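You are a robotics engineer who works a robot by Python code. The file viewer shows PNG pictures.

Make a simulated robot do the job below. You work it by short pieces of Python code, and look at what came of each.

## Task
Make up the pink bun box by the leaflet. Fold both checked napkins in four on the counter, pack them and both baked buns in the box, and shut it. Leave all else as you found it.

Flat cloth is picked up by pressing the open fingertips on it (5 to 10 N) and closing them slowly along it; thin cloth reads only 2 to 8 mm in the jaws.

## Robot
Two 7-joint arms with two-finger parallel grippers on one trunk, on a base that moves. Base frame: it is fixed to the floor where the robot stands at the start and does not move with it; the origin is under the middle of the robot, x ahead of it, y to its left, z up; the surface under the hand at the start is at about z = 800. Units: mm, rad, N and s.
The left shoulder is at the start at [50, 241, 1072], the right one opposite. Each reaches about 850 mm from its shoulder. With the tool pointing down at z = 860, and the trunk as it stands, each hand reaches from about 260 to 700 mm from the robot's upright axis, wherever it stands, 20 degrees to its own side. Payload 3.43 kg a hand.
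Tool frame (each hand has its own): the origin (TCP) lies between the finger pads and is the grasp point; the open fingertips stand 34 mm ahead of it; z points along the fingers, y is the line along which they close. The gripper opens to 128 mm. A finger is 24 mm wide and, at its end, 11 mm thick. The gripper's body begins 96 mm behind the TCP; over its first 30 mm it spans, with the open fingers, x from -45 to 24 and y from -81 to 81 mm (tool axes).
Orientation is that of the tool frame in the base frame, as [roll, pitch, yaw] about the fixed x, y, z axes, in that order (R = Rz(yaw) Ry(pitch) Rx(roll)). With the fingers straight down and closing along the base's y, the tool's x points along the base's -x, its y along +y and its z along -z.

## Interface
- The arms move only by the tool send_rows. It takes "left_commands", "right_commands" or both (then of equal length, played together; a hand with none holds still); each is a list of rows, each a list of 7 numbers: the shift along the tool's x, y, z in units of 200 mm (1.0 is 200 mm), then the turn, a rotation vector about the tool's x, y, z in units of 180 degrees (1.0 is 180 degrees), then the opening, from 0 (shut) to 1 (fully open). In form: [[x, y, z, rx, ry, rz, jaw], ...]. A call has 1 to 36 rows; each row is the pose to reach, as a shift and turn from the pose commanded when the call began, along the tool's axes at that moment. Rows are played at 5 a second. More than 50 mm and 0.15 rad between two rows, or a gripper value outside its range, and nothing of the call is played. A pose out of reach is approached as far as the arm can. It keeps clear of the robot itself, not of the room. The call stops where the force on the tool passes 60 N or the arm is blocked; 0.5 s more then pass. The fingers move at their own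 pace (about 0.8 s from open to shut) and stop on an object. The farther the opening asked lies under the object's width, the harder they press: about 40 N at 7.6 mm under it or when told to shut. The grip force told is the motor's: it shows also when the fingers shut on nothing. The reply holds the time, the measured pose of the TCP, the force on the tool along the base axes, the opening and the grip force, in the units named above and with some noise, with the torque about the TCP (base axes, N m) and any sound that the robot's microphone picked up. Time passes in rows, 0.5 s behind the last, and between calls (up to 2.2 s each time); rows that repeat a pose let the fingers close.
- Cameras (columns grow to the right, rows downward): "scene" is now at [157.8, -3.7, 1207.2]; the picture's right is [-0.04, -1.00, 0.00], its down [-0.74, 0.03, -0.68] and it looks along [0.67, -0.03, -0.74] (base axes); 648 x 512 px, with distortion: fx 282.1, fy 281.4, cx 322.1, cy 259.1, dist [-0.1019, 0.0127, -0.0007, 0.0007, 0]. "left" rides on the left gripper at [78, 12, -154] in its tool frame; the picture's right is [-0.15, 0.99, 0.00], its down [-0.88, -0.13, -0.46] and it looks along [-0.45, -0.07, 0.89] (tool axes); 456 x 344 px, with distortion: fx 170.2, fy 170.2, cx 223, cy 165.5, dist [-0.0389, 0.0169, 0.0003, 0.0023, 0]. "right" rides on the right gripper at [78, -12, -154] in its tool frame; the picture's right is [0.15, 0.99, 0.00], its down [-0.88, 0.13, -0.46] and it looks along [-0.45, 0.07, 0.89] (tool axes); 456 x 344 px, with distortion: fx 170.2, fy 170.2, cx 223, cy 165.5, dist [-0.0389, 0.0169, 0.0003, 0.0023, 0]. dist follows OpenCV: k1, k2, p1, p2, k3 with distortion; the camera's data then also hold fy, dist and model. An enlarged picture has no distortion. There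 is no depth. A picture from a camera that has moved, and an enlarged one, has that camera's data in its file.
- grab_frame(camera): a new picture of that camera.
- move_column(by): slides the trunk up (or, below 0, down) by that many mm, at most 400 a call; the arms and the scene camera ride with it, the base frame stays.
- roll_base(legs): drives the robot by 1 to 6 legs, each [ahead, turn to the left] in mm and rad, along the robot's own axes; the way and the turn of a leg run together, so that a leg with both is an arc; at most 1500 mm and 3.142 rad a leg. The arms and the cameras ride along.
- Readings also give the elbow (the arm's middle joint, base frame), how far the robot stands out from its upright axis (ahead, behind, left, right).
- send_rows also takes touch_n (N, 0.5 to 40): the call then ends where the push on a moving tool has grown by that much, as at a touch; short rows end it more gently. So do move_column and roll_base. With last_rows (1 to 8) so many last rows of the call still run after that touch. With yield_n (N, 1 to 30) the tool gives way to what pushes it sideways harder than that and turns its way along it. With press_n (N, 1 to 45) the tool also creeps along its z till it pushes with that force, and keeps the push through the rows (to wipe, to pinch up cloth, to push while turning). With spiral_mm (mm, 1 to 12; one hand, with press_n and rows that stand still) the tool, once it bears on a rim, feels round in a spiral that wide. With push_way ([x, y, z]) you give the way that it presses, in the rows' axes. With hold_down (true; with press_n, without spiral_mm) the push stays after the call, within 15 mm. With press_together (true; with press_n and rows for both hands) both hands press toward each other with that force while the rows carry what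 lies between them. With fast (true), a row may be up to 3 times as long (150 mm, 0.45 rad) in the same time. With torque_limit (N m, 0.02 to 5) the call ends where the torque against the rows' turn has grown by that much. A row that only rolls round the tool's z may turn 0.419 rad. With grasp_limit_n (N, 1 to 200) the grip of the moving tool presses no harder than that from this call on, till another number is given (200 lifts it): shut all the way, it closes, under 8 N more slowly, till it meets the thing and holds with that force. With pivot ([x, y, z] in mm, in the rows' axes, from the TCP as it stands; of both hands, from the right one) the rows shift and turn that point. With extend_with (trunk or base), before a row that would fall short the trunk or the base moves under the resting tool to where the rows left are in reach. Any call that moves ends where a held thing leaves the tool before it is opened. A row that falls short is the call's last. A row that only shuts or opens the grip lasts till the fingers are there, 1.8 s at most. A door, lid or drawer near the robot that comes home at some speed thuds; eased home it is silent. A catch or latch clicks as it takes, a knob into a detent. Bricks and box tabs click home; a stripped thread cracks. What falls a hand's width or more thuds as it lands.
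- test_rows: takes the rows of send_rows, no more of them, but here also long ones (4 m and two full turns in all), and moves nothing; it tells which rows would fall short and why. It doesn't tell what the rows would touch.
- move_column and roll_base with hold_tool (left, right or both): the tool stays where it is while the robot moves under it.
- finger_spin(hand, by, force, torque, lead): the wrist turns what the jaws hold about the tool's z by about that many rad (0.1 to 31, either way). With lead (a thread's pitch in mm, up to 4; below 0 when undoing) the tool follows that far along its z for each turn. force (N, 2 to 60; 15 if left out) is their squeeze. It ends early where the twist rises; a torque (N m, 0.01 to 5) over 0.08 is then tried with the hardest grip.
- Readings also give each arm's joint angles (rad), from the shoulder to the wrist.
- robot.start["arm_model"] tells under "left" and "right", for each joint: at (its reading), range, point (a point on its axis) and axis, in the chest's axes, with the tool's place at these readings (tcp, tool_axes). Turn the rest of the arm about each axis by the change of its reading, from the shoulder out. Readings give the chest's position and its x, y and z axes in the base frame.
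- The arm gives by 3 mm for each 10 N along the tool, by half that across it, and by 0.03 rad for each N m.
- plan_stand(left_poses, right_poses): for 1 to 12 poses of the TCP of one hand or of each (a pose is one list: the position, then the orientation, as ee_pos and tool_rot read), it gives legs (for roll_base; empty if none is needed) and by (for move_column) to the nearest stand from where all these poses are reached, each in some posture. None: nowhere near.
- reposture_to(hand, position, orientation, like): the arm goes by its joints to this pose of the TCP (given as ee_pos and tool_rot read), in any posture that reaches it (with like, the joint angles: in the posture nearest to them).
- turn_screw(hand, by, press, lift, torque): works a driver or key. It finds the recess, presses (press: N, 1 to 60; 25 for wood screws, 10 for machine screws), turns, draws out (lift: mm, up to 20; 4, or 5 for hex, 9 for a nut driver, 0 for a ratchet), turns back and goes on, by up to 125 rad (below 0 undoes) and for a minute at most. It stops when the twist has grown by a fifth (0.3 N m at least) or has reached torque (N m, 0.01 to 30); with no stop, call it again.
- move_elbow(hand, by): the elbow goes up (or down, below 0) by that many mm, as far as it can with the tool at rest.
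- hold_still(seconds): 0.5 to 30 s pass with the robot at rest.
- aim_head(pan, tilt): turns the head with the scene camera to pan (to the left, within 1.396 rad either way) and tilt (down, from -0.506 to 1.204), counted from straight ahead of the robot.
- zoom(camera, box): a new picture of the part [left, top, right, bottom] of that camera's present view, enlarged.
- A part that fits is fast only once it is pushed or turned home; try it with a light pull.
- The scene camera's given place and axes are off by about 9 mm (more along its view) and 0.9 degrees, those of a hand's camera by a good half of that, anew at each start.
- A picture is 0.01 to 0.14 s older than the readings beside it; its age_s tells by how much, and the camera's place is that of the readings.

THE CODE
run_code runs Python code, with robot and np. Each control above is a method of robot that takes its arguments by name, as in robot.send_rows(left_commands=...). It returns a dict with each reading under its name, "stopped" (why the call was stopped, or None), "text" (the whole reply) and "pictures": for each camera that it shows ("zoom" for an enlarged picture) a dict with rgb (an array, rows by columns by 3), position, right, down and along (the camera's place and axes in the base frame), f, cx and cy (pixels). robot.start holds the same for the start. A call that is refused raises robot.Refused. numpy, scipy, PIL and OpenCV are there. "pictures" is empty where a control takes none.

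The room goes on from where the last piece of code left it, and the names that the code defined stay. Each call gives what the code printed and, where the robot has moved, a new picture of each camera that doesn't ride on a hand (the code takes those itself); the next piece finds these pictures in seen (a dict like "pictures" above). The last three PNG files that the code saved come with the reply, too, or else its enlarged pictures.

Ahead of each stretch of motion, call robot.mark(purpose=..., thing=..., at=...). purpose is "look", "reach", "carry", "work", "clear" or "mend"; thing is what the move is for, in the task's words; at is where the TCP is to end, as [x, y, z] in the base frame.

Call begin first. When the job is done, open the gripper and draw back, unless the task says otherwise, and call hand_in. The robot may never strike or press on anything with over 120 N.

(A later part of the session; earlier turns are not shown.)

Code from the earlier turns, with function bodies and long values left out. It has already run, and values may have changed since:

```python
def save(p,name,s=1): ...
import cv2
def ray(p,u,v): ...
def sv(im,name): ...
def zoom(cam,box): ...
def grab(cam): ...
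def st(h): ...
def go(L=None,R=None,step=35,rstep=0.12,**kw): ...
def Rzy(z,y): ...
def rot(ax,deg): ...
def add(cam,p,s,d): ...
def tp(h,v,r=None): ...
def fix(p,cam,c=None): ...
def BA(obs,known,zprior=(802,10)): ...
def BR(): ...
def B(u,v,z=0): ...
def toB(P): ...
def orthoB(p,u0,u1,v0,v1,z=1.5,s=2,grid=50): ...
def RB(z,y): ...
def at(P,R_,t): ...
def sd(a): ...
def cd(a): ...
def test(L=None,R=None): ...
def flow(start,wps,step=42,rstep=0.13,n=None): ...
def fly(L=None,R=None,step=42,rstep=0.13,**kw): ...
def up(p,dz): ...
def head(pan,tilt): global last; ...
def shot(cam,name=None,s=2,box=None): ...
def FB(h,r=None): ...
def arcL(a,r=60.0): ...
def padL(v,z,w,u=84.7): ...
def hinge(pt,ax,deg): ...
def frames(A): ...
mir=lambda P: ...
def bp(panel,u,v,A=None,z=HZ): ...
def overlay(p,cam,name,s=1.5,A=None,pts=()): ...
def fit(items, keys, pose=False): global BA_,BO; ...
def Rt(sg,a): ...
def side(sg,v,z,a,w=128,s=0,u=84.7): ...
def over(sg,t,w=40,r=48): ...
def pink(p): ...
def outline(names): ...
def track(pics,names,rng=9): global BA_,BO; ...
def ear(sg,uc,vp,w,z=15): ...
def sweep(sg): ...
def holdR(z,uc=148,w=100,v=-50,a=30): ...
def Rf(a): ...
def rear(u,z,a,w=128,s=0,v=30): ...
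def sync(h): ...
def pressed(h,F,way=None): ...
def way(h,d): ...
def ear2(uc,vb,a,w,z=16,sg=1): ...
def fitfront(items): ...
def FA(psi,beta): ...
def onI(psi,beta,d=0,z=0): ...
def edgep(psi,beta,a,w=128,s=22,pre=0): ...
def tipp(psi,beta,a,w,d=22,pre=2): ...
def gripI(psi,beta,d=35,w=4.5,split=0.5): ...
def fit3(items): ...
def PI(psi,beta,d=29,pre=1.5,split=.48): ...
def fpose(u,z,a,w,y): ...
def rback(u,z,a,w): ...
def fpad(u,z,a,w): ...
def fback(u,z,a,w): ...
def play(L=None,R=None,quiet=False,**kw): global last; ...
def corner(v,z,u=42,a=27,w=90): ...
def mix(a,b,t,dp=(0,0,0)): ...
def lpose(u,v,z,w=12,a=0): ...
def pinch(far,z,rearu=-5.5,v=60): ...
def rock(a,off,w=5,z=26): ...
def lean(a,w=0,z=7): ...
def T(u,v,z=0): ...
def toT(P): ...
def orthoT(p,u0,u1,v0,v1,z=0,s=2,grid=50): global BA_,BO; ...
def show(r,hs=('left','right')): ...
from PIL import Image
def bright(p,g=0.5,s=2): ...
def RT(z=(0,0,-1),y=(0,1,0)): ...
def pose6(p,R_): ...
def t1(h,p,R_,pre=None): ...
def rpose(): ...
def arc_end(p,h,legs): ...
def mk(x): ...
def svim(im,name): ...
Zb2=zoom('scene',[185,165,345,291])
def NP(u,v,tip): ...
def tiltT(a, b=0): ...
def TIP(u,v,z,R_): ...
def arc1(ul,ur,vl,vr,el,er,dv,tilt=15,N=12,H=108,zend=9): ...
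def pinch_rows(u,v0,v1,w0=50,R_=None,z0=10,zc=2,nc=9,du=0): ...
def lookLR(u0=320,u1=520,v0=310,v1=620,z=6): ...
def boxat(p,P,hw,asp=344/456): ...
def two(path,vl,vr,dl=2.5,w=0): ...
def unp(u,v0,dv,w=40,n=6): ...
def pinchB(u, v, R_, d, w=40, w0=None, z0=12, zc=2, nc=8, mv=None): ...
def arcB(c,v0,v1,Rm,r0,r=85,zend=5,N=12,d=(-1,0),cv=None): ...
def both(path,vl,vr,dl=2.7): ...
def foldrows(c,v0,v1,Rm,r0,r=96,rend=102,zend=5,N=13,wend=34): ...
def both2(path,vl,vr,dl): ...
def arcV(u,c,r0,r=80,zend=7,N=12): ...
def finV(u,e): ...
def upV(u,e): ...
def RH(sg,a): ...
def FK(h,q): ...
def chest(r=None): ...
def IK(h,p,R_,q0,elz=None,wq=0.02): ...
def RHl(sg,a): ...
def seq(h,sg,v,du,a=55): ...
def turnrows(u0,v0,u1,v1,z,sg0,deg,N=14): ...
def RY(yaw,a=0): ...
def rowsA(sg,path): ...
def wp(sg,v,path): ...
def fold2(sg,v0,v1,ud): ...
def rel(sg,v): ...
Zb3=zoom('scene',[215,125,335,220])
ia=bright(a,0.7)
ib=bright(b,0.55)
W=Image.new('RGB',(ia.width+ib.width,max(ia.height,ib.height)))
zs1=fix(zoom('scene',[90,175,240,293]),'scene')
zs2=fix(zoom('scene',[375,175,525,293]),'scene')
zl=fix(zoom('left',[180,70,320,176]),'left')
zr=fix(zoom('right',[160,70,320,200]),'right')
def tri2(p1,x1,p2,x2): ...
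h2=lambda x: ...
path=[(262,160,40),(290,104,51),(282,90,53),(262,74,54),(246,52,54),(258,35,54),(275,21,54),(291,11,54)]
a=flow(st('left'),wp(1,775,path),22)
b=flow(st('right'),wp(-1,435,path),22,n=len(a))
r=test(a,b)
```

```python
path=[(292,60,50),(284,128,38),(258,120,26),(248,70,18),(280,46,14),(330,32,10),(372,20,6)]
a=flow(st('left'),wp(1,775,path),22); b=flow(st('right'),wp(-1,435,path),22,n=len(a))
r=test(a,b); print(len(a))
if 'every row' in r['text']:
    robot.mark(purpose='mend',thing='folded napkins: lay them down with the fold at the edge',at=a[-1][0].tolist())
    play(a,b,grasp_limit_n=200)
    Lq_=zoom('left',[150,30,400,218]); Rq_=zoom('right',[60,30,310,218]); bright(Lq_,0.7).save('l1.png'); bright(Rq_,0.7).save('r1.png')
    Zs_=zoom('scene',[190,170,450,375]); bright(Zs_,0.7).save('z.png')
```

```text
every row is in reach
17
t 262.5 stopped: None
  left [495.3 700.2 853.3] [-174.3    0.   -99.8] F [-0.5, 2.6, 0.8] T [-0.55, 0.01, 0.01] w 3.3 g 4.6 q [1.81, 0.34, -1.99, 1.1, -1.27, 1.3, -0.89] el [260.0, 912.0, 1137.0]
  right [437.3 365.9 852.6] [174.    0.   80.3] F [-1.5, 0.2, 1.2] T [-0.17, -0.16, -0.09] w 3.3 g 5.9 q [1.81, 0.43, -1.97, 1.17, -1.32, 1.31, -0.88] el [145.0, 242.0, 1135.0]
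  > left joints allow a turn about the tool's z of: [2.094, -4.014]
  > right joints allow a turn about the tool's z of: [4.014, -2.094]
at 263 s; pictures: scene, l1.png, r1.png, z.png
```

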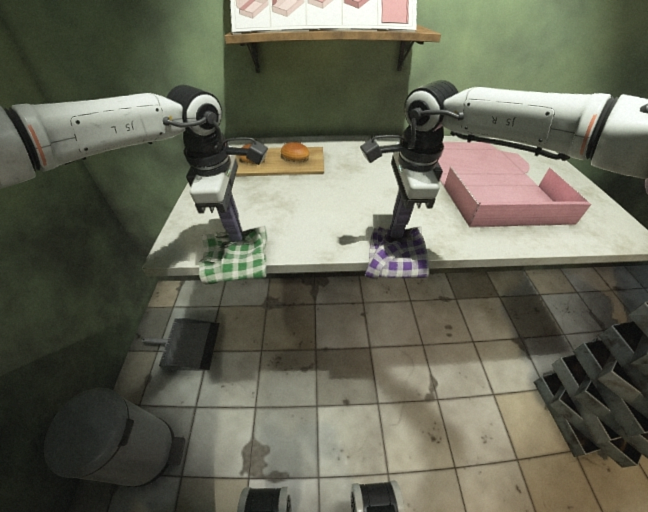

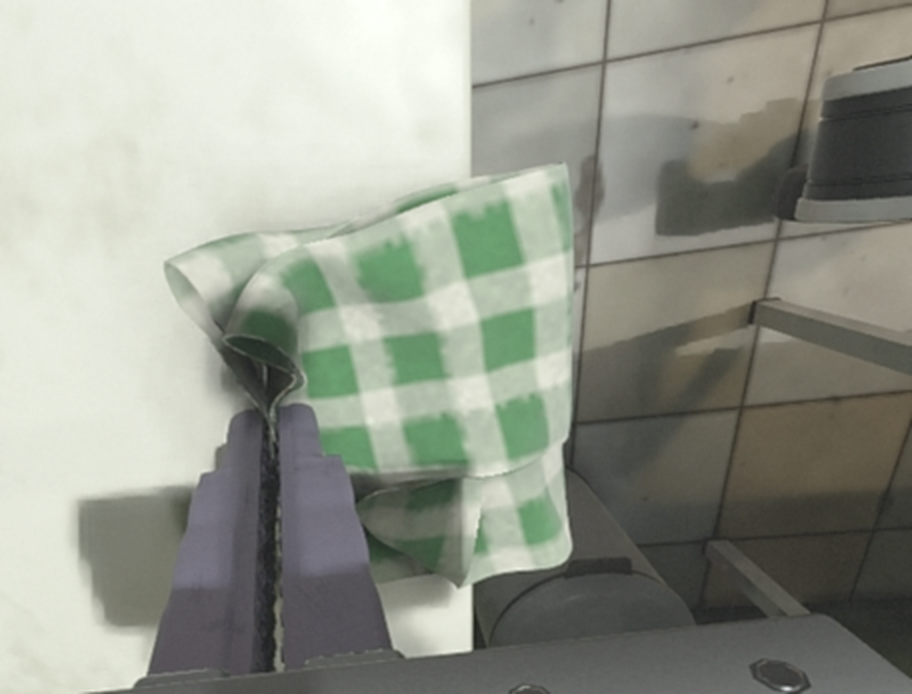

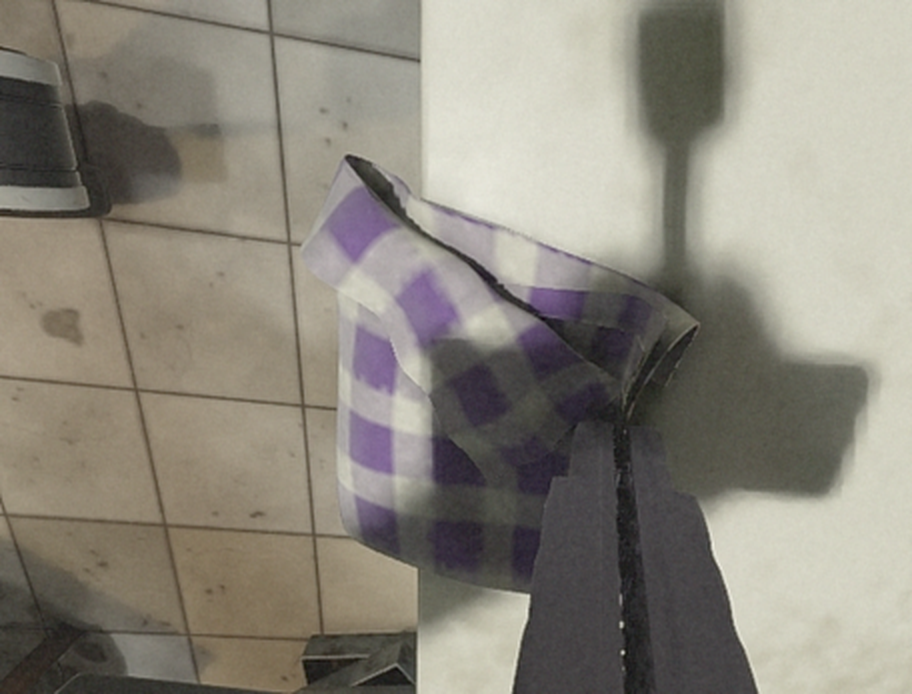

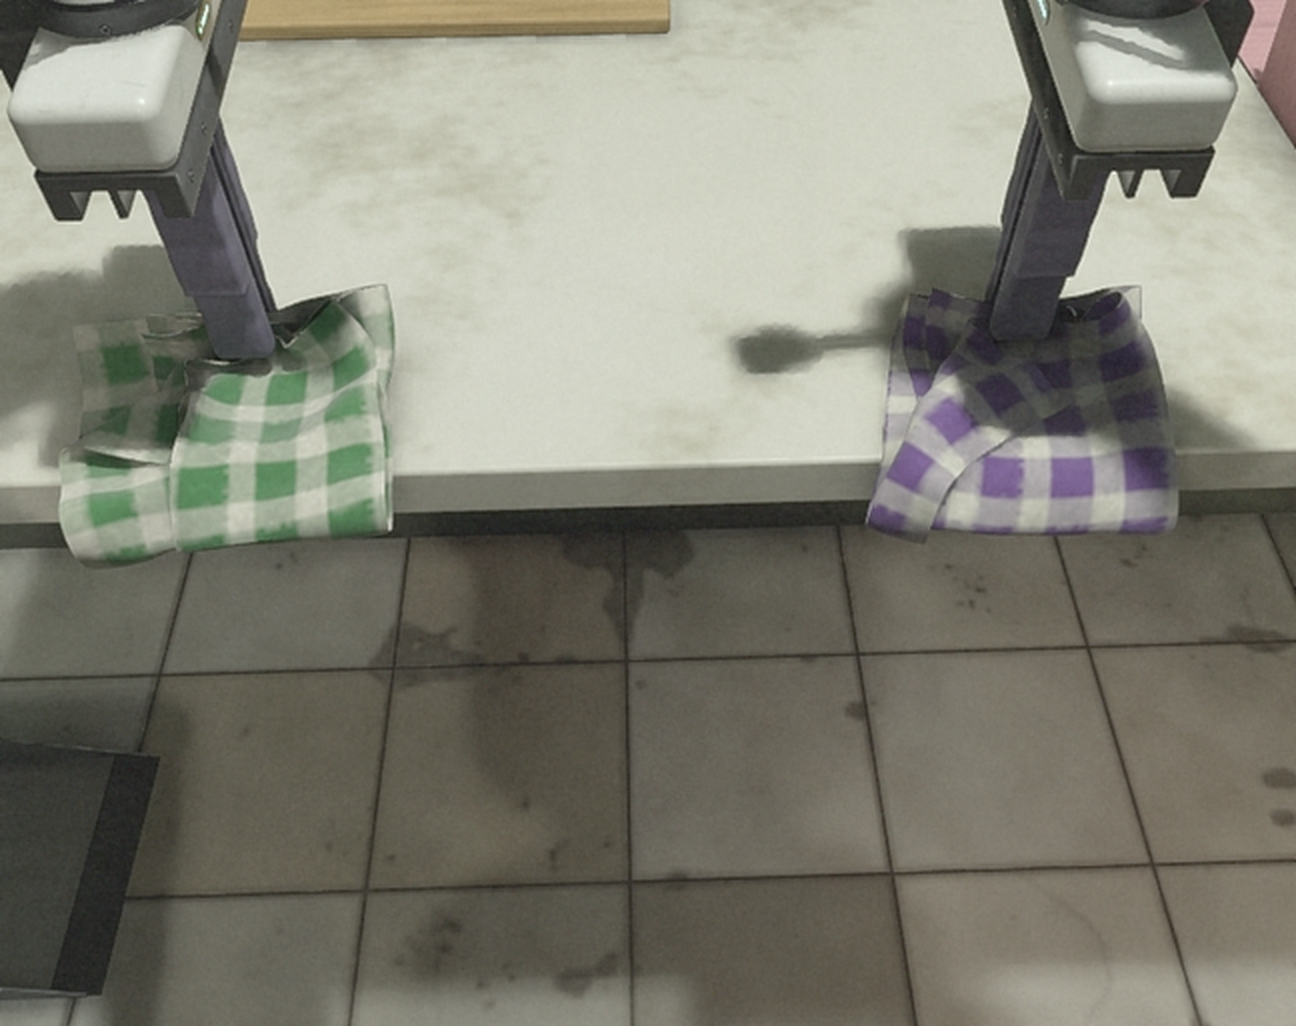

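```python
o1=orthoT(fix(Lq_,'left'),250,400,690,860,0,3,10); o2=orthoT(fix(Rq_,'right'),250,400,350,520,0,3,10)
o3=orthoT(fix(Zs_,'scene'),250,400,690,860,0,3,10); o4=orthoT(fix(Zs_,'scene'),250,400,350,520,0,3,10)
svim(((np.vstack([np.hstack([np.array(o1),np.array(o2)]),np.hstack([np.array(o3),np.array(o4)])])/255.)**0.8*255).astype('uint8'),'o1.png')
print(toT(fix(Lq_,'left')['position']))
```

```text
[343.1 701.6 201. ]
at 263 s; pictures: o1.png
```

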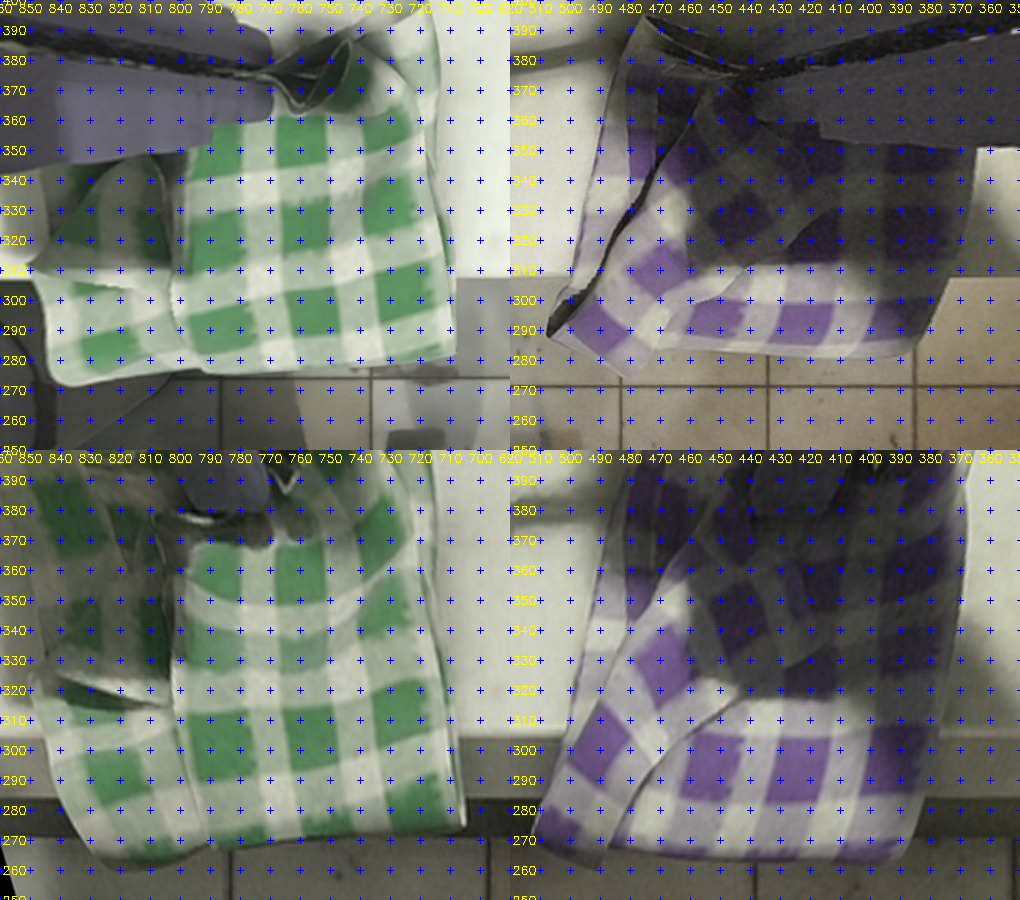

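```python
def rowsP(sg,v,path): return rowsA(sg,[(u,v,z,w,a_) for u,z,w,a_ in path])
p1=[(380,14,0,5),(386,9,0,4),(391,9,14,4),(398,10,28,4),(400,11,28,4),(408,14,28,4),(416,26,28,5)]
a=rowsP(1,775,p1); b=rowsP(-1,435,p1)
def wpw(sg,v,path): return [(TIP(u,v,z,RH(sg,a_)),RH(sg,a_),w) for u,z,w,a_ in path]
p2=[(400,56,34,14),(320,62,44,38),(268,30,52,51),(262,-4,54,53)]
a2=flow(a[-1],wpw(1,768,p2),34); b2=flow(b[-1],wpw(-1,432,p2),34,n=len(a2))
r=test(a+a2,b+b2)
if 'every row' in r['text']:
    robot.mark(purpose='clear',thing='folded napkins',at=a[-1][0].tolist())
    play(a,b,quiet=True)
    robot.mark(purpose='reach',thing='folded napkins, by the fold',at=a2[-1][0].tolist())
    play(a2,b2)
    Lq_=zoom('left',[140,60,340,211]); Rq_=zoom('right',[120,60,320,211]); bright(Lq_,0.7).save('l1.png'); bright(Rq_,0.7).save('r1.png')
    Zs_=zoom('scene',[200,150,450,347])
    o1=orthoT(fix(Lq_,'left'),240,420,690,860,0,3,10); o2=orthoT(fix(Rq_,'right'),240,420,350,520,0,3,10)
    o3=orthoT(fix(Zs_,'scene'),240,420,690,860,0,3,10); o4=orthoT(fix(Zs_,'scene'),240,420,350,520,0,3,10)
    svim(((np.vstack([np.hstack([np.array(o1),np.array(o2)]),np.hstack([np.array(o3),np.array(o4)])])/255.)**0.8*255).astype('uint8'),'o1.png')
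```

```text
every row is in reach
t 267.0 stopped: None
  left [362.6 716.5 816.7] [-126.9    0.1  -99.9] F [4.5, 1.5, -2.0] T [-0.02, 0.06, 0.07] w 54.6 g 0.1 q [1.8, 0.6, -2.3, 2.34, -2.8, 1.36, 0.54] el [241.0, 993.0, 1121.0]
  right [305.6 385.3 816.3] [127.    0.   80.1] F [1.1, -1.4, 2.6] T [0.13, 0.54, 0.13] w 54.6 g 0.0 q [1.8, 0.74, -2.32, 2.38, -2.86, 1.34, 0.49] el [84.0, 163.0, 1114.0]
  > left joints allow a turn about the tool's z of: [3.84, -2.793]
  > right joints allow a turn about the tool's z of: [2.618, -3.665]
at 267 s; pictures: scene, l1.png, r1.png, o1.png
```

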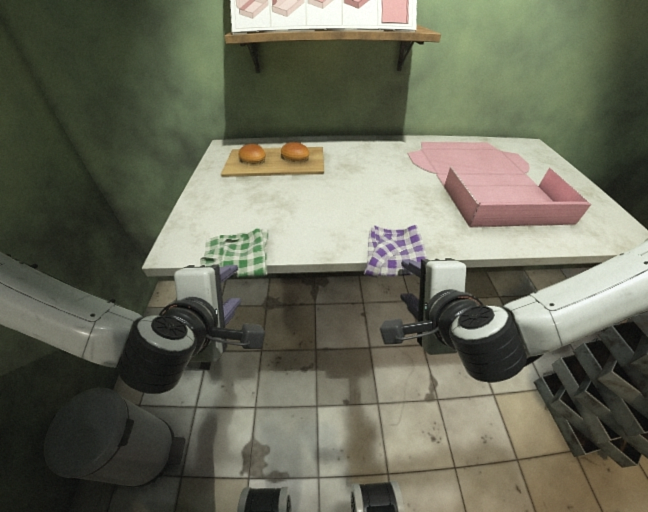

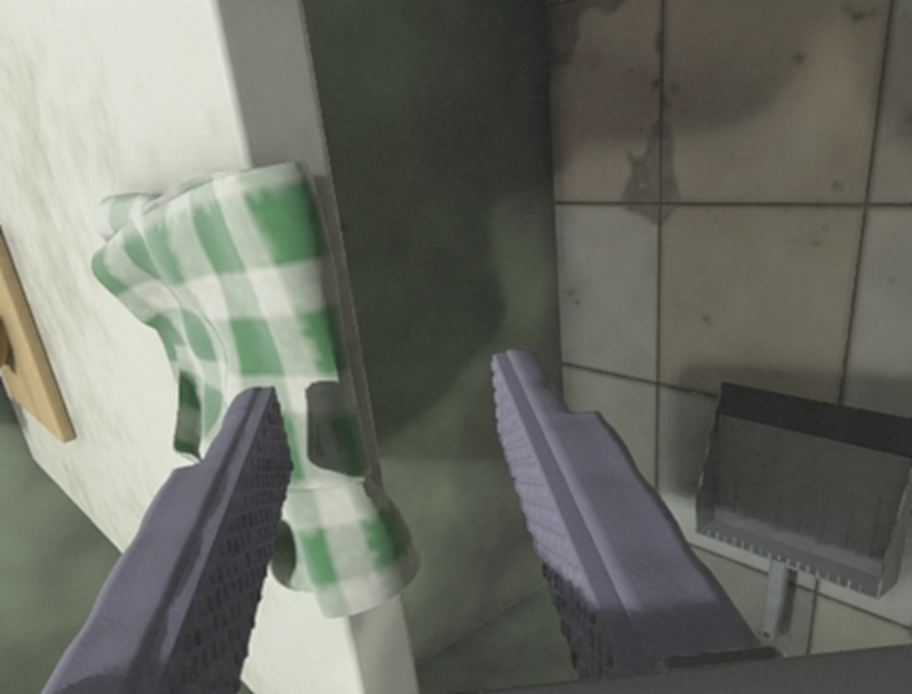

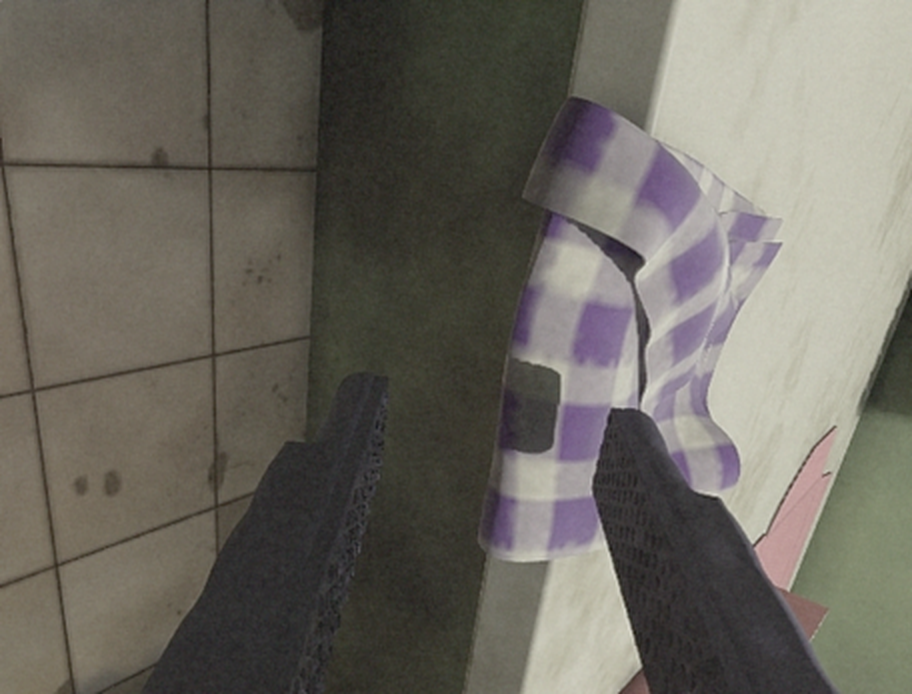

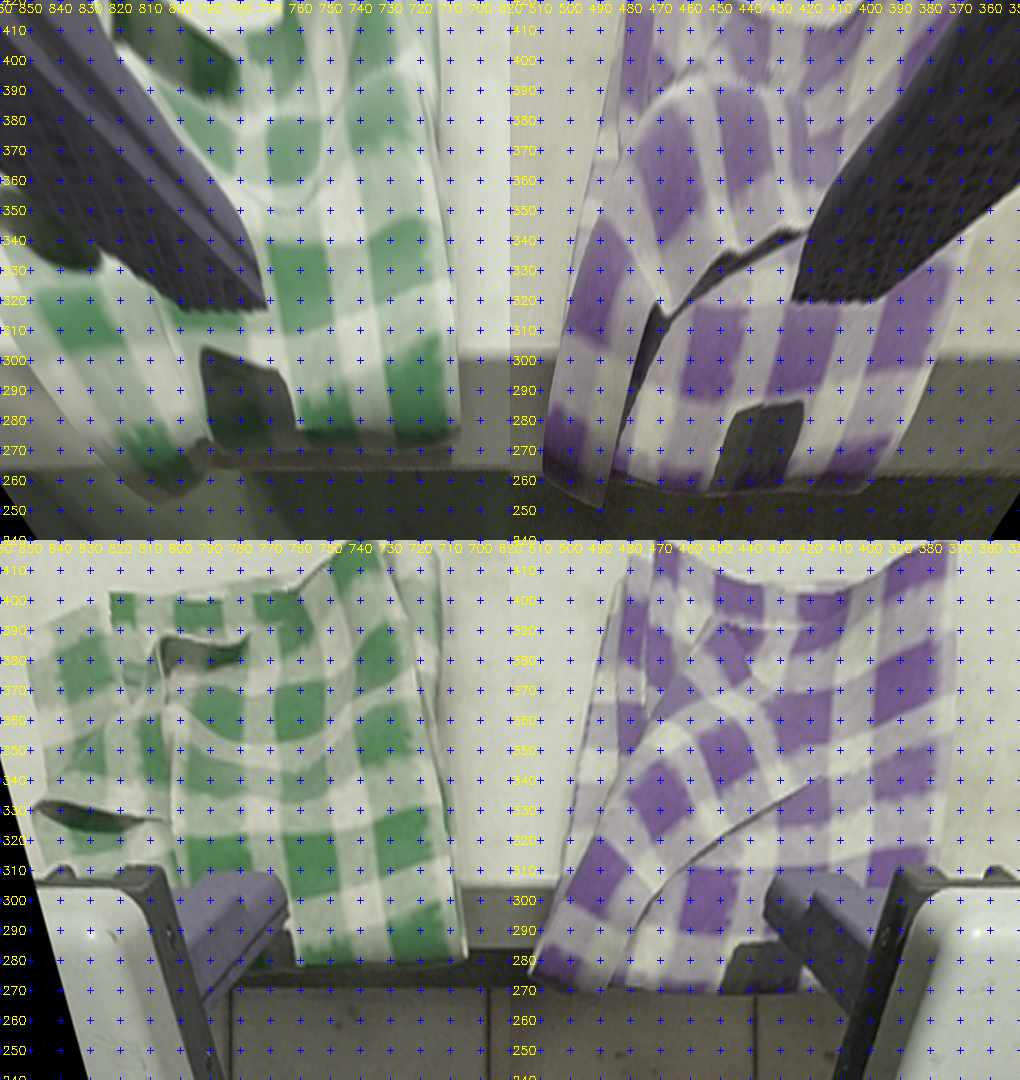

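```python
nn=np.array([sd(37),cd(37)])
def scoop(sg,v,zl):
    rows=[]
    for ul,z,w in [(258,zl+2,58),(274,zl,62),(289,zl,62),(296,zl+2,58),(298,zl/2-1,46),(299,-5,32),(300,0,22),(300.5,2,16)]:
        c=np.array([ul,z])+nn*w/2; rows.append((c[0],v,c[1],w,53))
    rows+=[(302,v,4.5,0,53)]*3
    return rowsA(sg,rows)
a=scoop(1,766,-23); b=scoop(-1,430,-29)
r=test(a,b)
if 'every row' in r['text']:
    robot.mark(purpose='reach',thing='folded napkins, by the fold',at=a[-1][0].tolist())
    play(a,b)
    Lq_=zoom('left',[160,80,320,200]); Rq_=zoom('right',[150,80,310,200]); bright(Lq_,0.7).save('l1.png'); bright(Rq_,0.7).save('r1.png')
```

```text
every row is in reach
t 270.1 stopped: None
  left [401.4 708.1 825.9] [-126.9    0.1  -99.8] F [1.9, 1.4, -2.5] T [0.05, -0.25, 0.03] w 11.0 g 39.8 q [1.84, 0.6, -2.27, 2.22, -2.73, 1.24, 0.47] el [240.0, 991.0, 1132.0]
  right [342.9 377.3 826.4] [127.    0.1  80.3] F [-4.2, 0.0, 3.0] T [-0.01, 0.04, 0.18] w 3.3 g 38.3 q [1.78, 0.78, -2.22, 2.26, -2.79, 1.24, 0.36] el [77.0, 157.0, 1110.0]
  > left joints allow a turn about the tool's z of: [3.665, -2.967]
  > right joints allow a turn about the tool's z of: [2.967, -3.665]
  >> left_mean force: [2.94, 1.58, -0.95]
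  >> right_mean force: [-1.47, -1.56, 1.66]
at 270 s; pictures: scene, l1.png, r1.png
```

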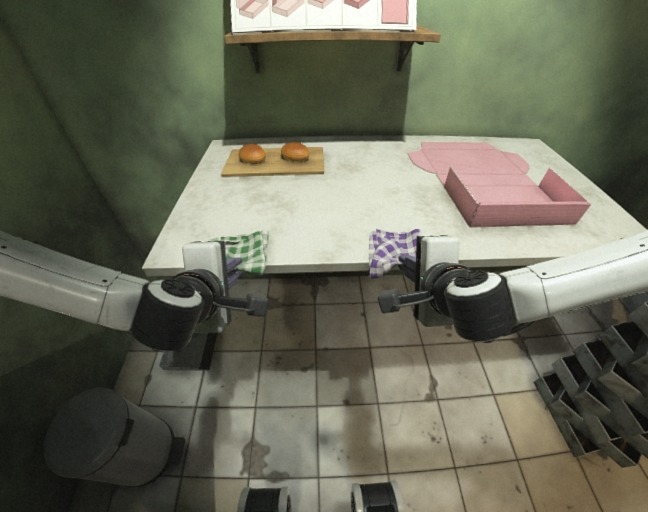

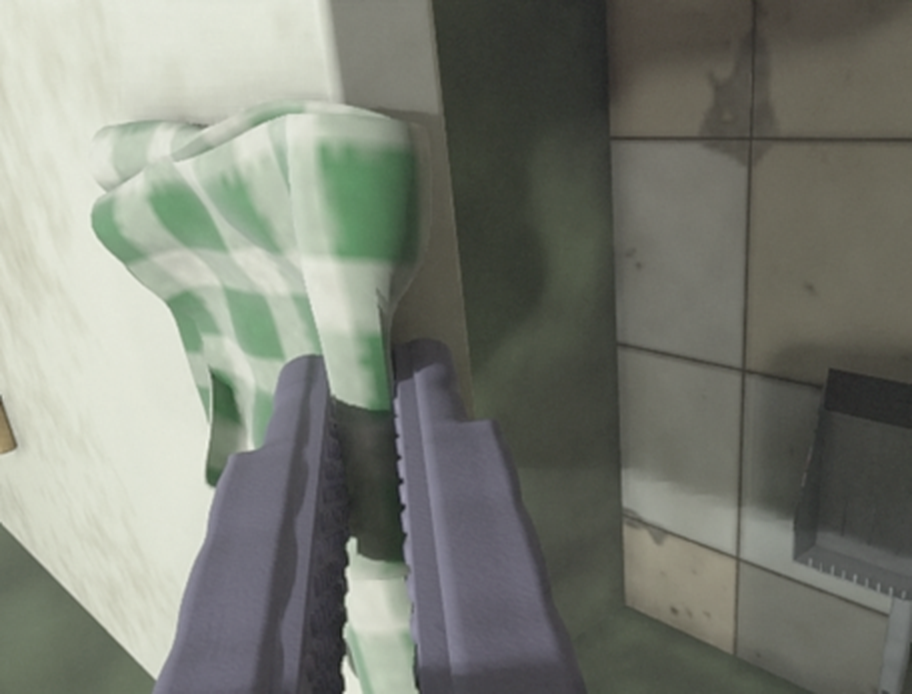

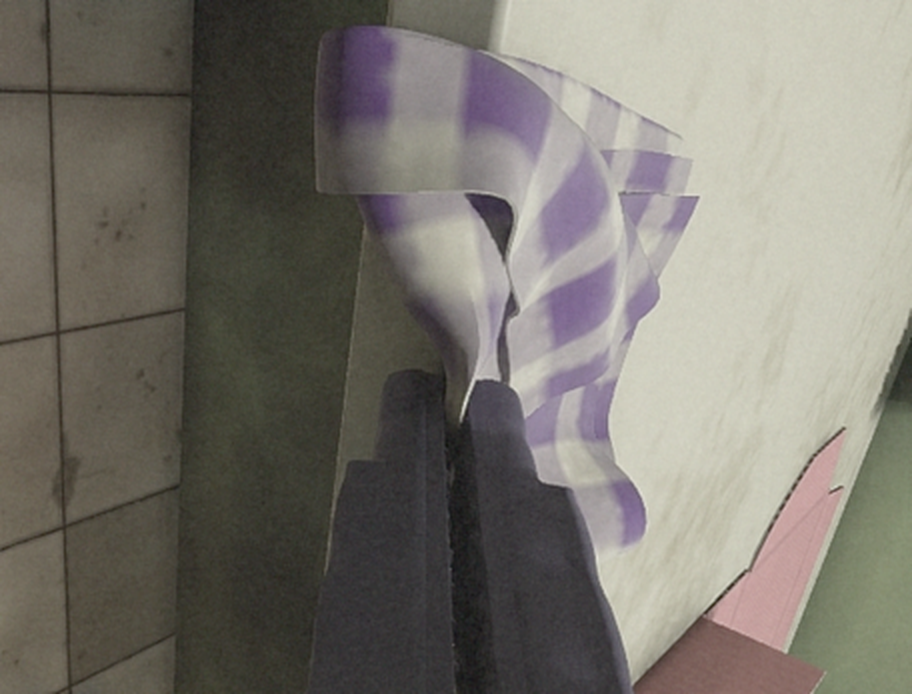

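```python
pl=[(303,30,52),(308,80,44),(300,150,30),(250,200,24)]
Lw=wp(1,766,pl)+wp(1,800,[(195,215,22)])
Rw=wp(-1,430,pl)+wp(-1,430,[(198,215,22)])
a=flow(st('left'),Lw,30,0.1); b=flow(st('right'),Rw,30,0.1,len(a))
r=test(a,b)
```

```text
every row is in reach
at 270 s; pictures: scene
```

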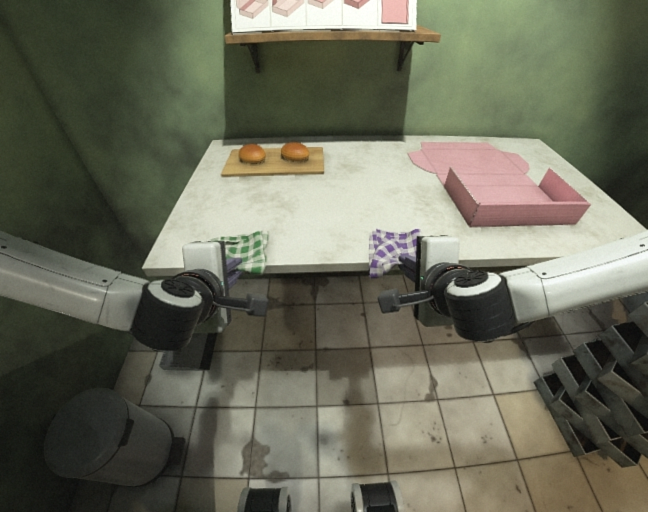

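```python
pl=[(303,30,52),(310,80,44),(318,160,30)]
Lw=wp(1,766,pl); Rw=wp(-1,430,pl)
robot.mark(purpose='carry',thing='both folded napkins',at=[float(x) for x in Lw[-1][0]])
r=fly(Lw,Rw,26,0.08)
pL=grab('left');pR=grab('right');pS=grab('scene')
im=Image.new('RGB',(1824,688)); im.paste(bright(pL,0.7,2),(0,0)); im.paste(bright(pR,0.7,2),(912,0)); im.save('h.png')
z1=zoom('scene',boxat(pS,T(318,766,110),70)); z2=zoom('scene',boxat(pS,T(318,430,110),70))
im=Image.new('RGB',(1296,512)); im.paste(Image.fromarray(z1['rgb']),(0,0)); im.paste(Image.fromarray(z2['rgb']),(648,0)); im.save('z.png')
```

```text
t 272.3 stopped: None
  left [427.5 703.1 990.2] [-150.2    0.2  -99.9] F [1.2, 2.0, -3.0] T [-0.28, -0.12, -0.12] w 11.0 g 40.1 q [2.24, 0.6, -2.02, 1.84, -1.54, 1.18, -0.38] el [195.0, 997.0, 1233.0]
  right [370.6 372.1 989.3] [149.9  -0.1  80.1] F [0.4, -0.3, -0.5] T [-0.15, -0.04, -0.32] w 3.1 g 37.7 q [2.21, 0.74, -1.98, 1.89, -1.59, 1.23, -0.41] el [49.0, 173.0, 1213.0]
  > left joints allow a turn about the tool's z of: [2.618, -3.316]
  > right joints allow a turn about the tool's z of: [3.316, -2.443]
at 273 s; pictures: scene, h.png, z.png
```

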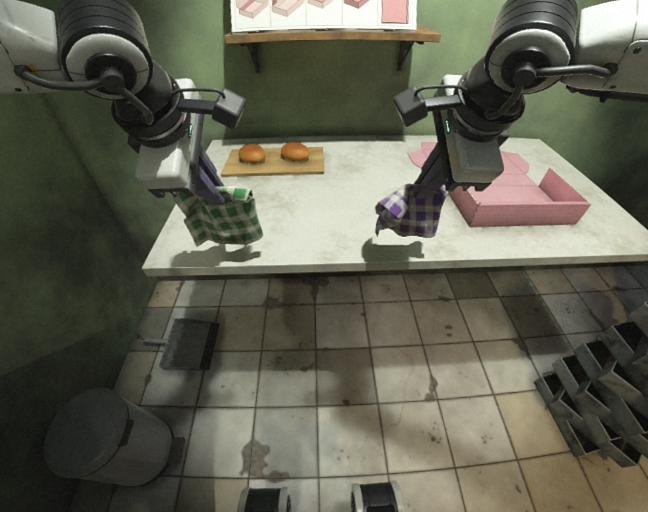

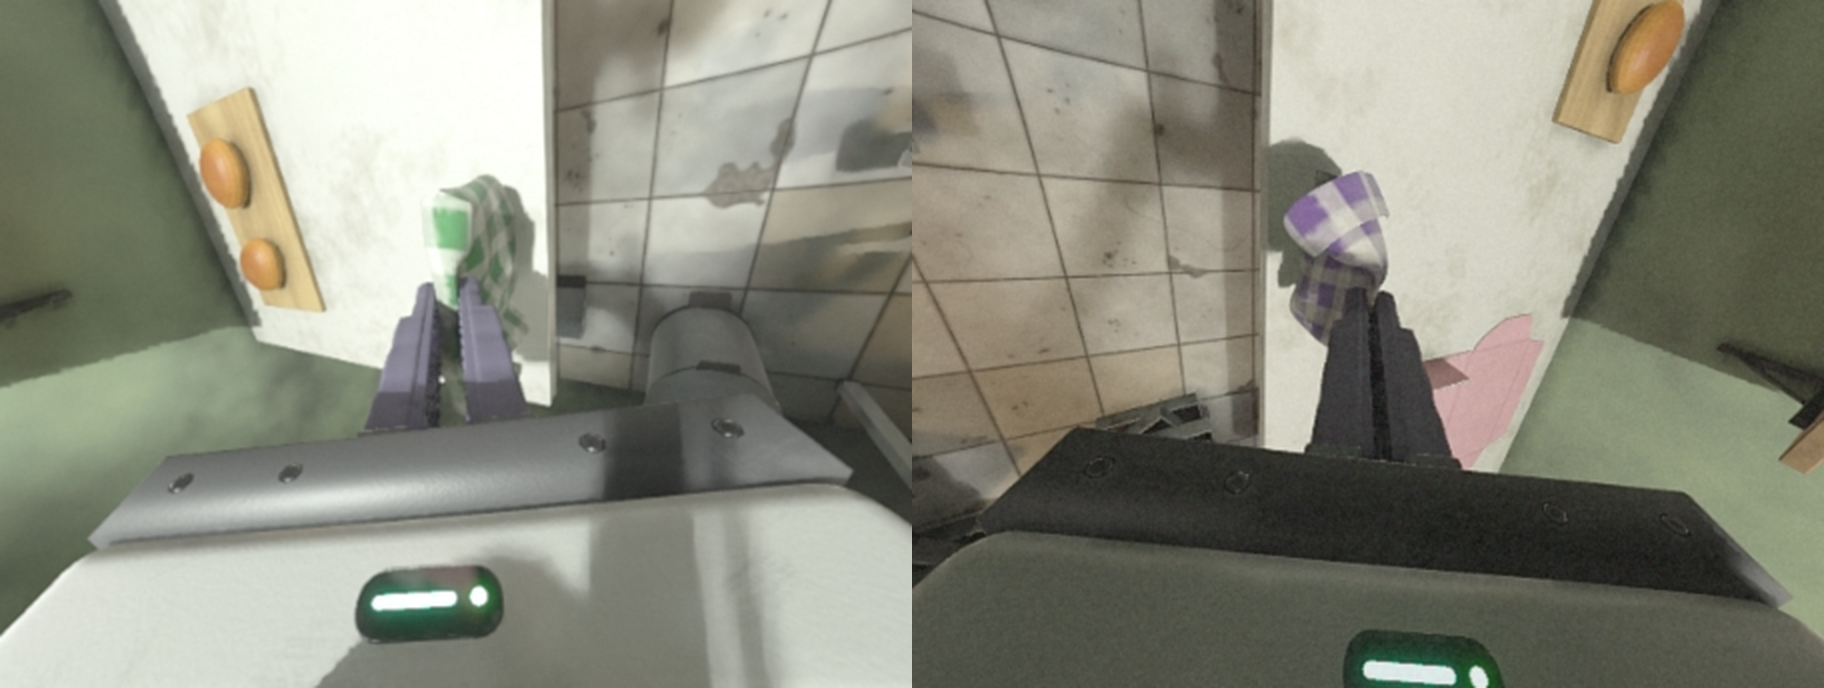

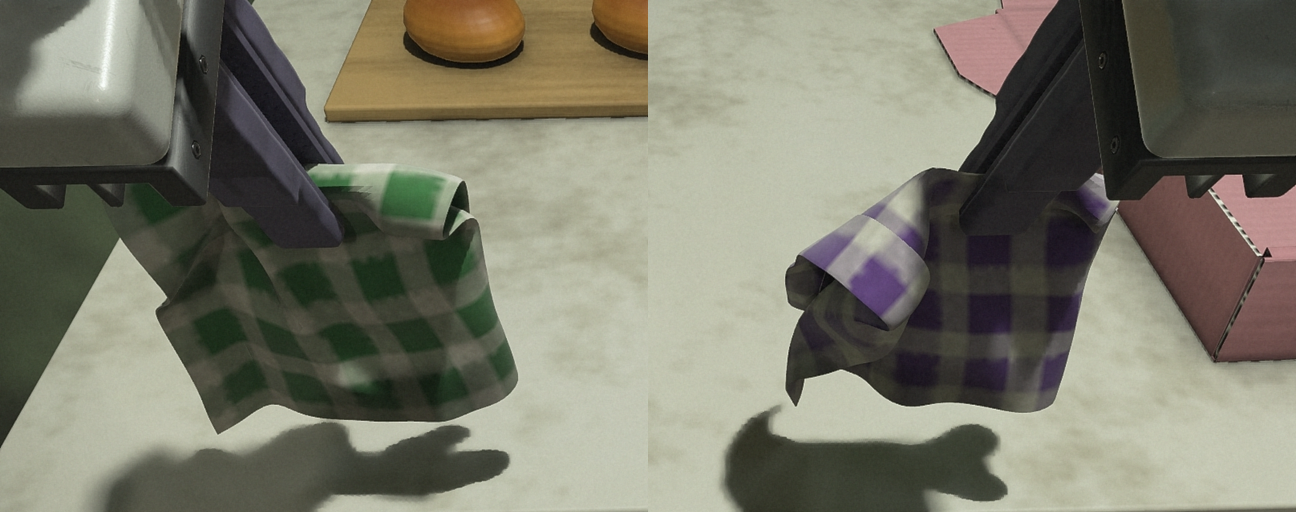

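```python
ZL=zoom('left',[170,70,310,176]); ZR=zoom('right',[150,70,290,176])
im=Image.new('RGB',(1824,688)); im.paste(bright(ZL,0.8,2),(0,0)); im.paste(bright(ZR,0.6,2),(912,0)); im.save('h.png')
Zg=zoom('scene',[155,165,275,260]); Zp=zoom('scene',[355,165,475,260])
im=Image.new('RGB',(1944,768)); im.paste(bright(Zg,0.6,1).resize((972,768)),(0,0)); im.paste(bright(Zp,0.6,1).resize((972,768)),(972,0)); im.save('z.png')
Zb4=zoom('scene',[218,115,326,200]); save(Zb4,'b.png',2)
print(Zb4['f'],Zb4['rgb'].shape)
```

```text
1588.0 (513, 648, 3)
at 273 s; pictures: h.png, z.png, b.png
```

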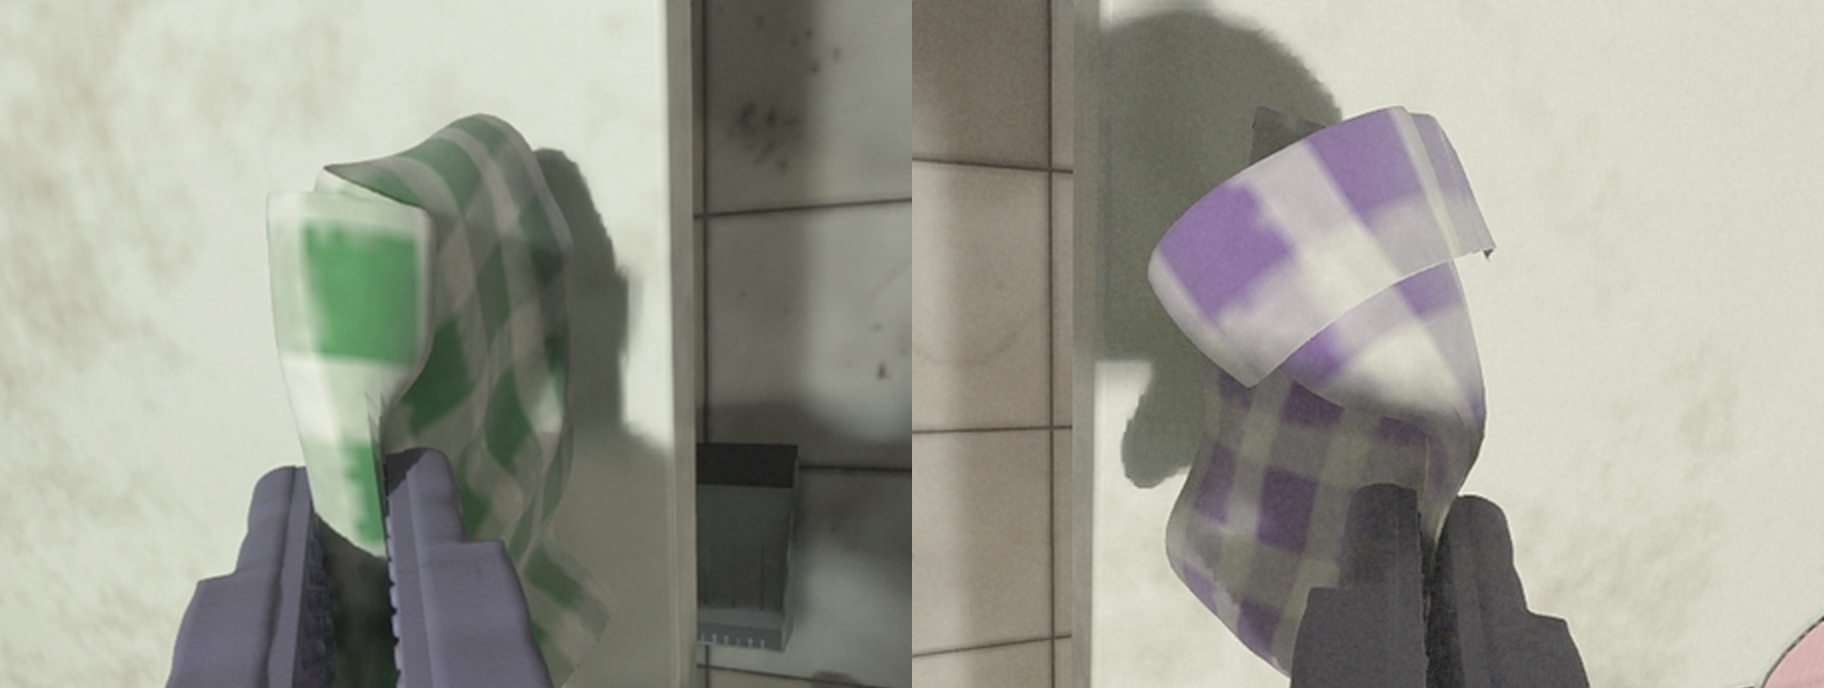

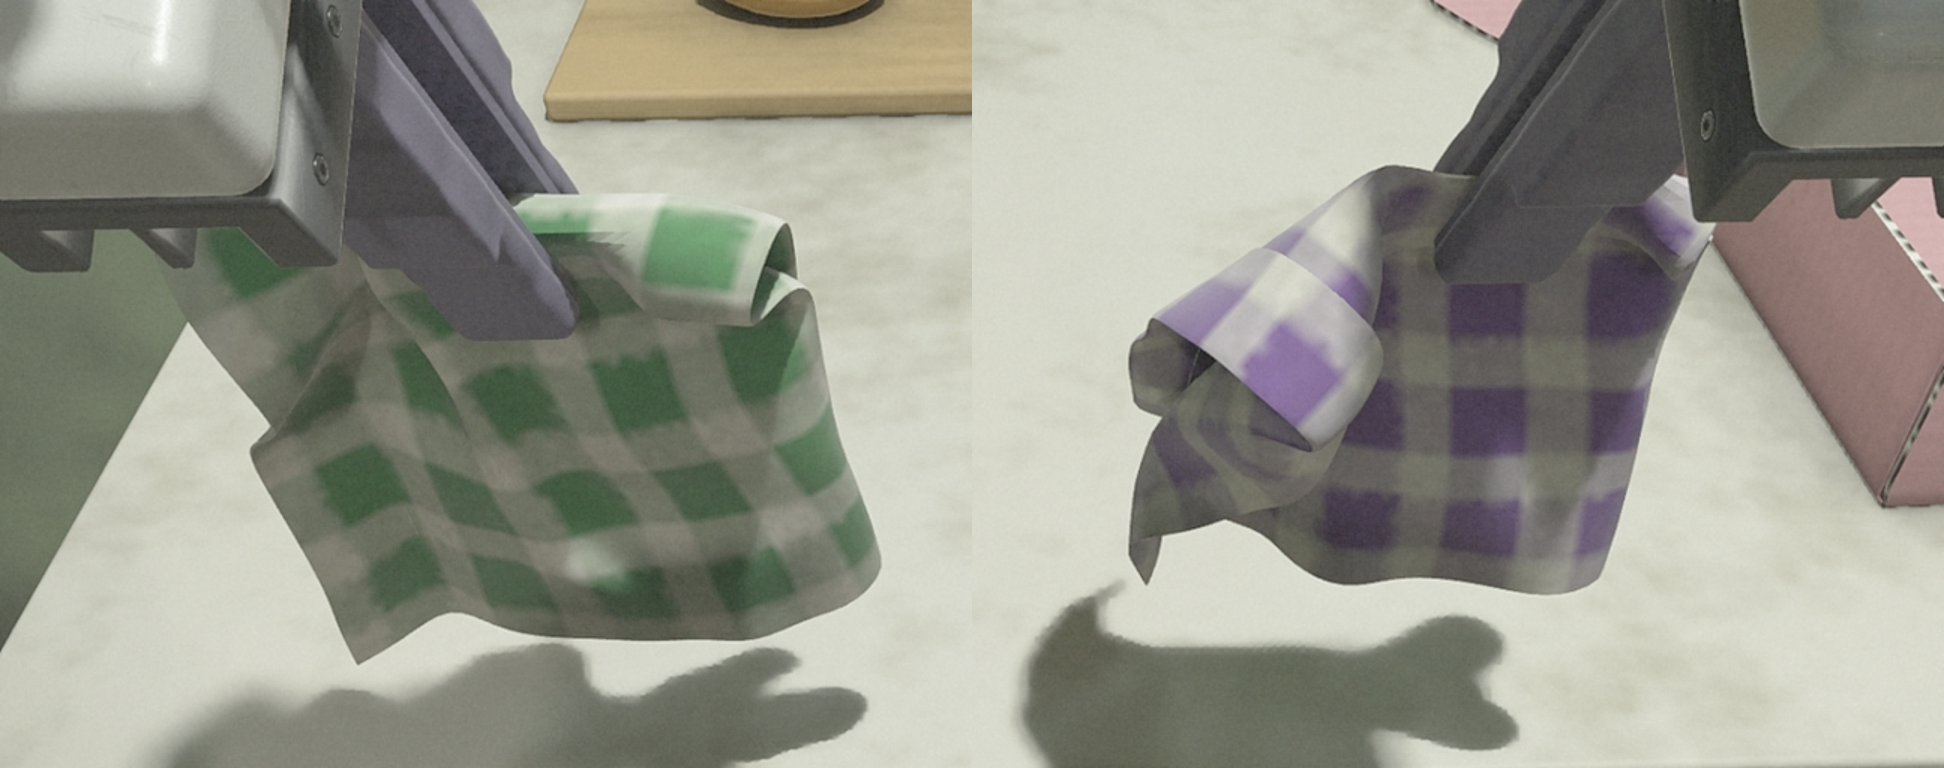

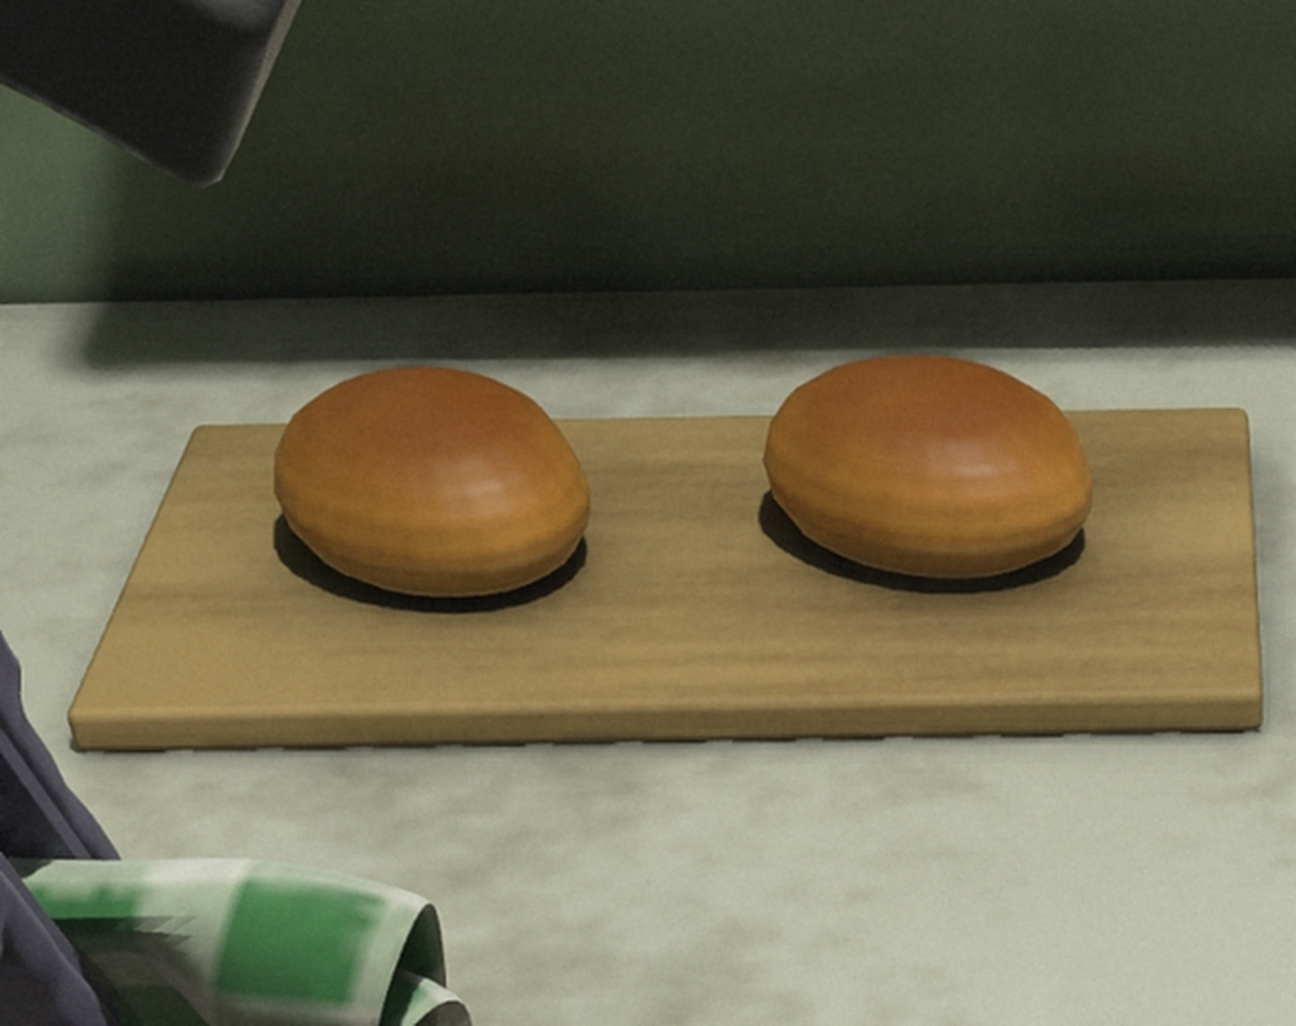

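```python
ZbL=zoom('left',[70,40,210,170]); ZbR=zoom('right',[320,0,400,60])
def bunmask(p):
    hsv=cv2.cvtColor(np.ascontiguousarray(p['rgb']),cv2.COLOR_RGB2HSV).astype(int)
    rgb=p['rgb'].astype(float)+1
    return rgb[...,1]/rgb[...,0]
im=Image.new('RGB',(1800,1000))
x=0
for Z in (ZbL,ZbR):
    I=Image.fromarray(Z['rgb']); I=I.resize((I.width*2,I.height*2)); im.paste(I,(x,0)); x+=I.width; print(Z['rgb'].shape)
im.save('h.png')
g=bunmask(Zb4); svim((np.clip((g-0.4)/0.5,0,1)*255).astype('uint8'),'m.png')
im=Image.new('RGB',(1296,520)); im.paste(Image.fromarray(Zb2['rgb']),(0,0)); im.paste(Image.fromarray(Zb3['rgb']),(648,0)); im.save('b.png')
for Z in (Zb2,Zb3,Zb4): print(toT(Z['position']),Z['f'])
print(toT(ZbL['position']),toT(ZbR['position']))
```

```text
(347, 456, 3)
(347, 456, 3)
[200.  612.3 409. ] 1104.3
[-79.6 608.2 408.7] 1441.2
[-78.9 608.3 409.1] 1588.0
[214.5 687.8 316.9] [214.3 506.9 316.1]
at 273 s; pictures: h.png, m.png, b.png
```

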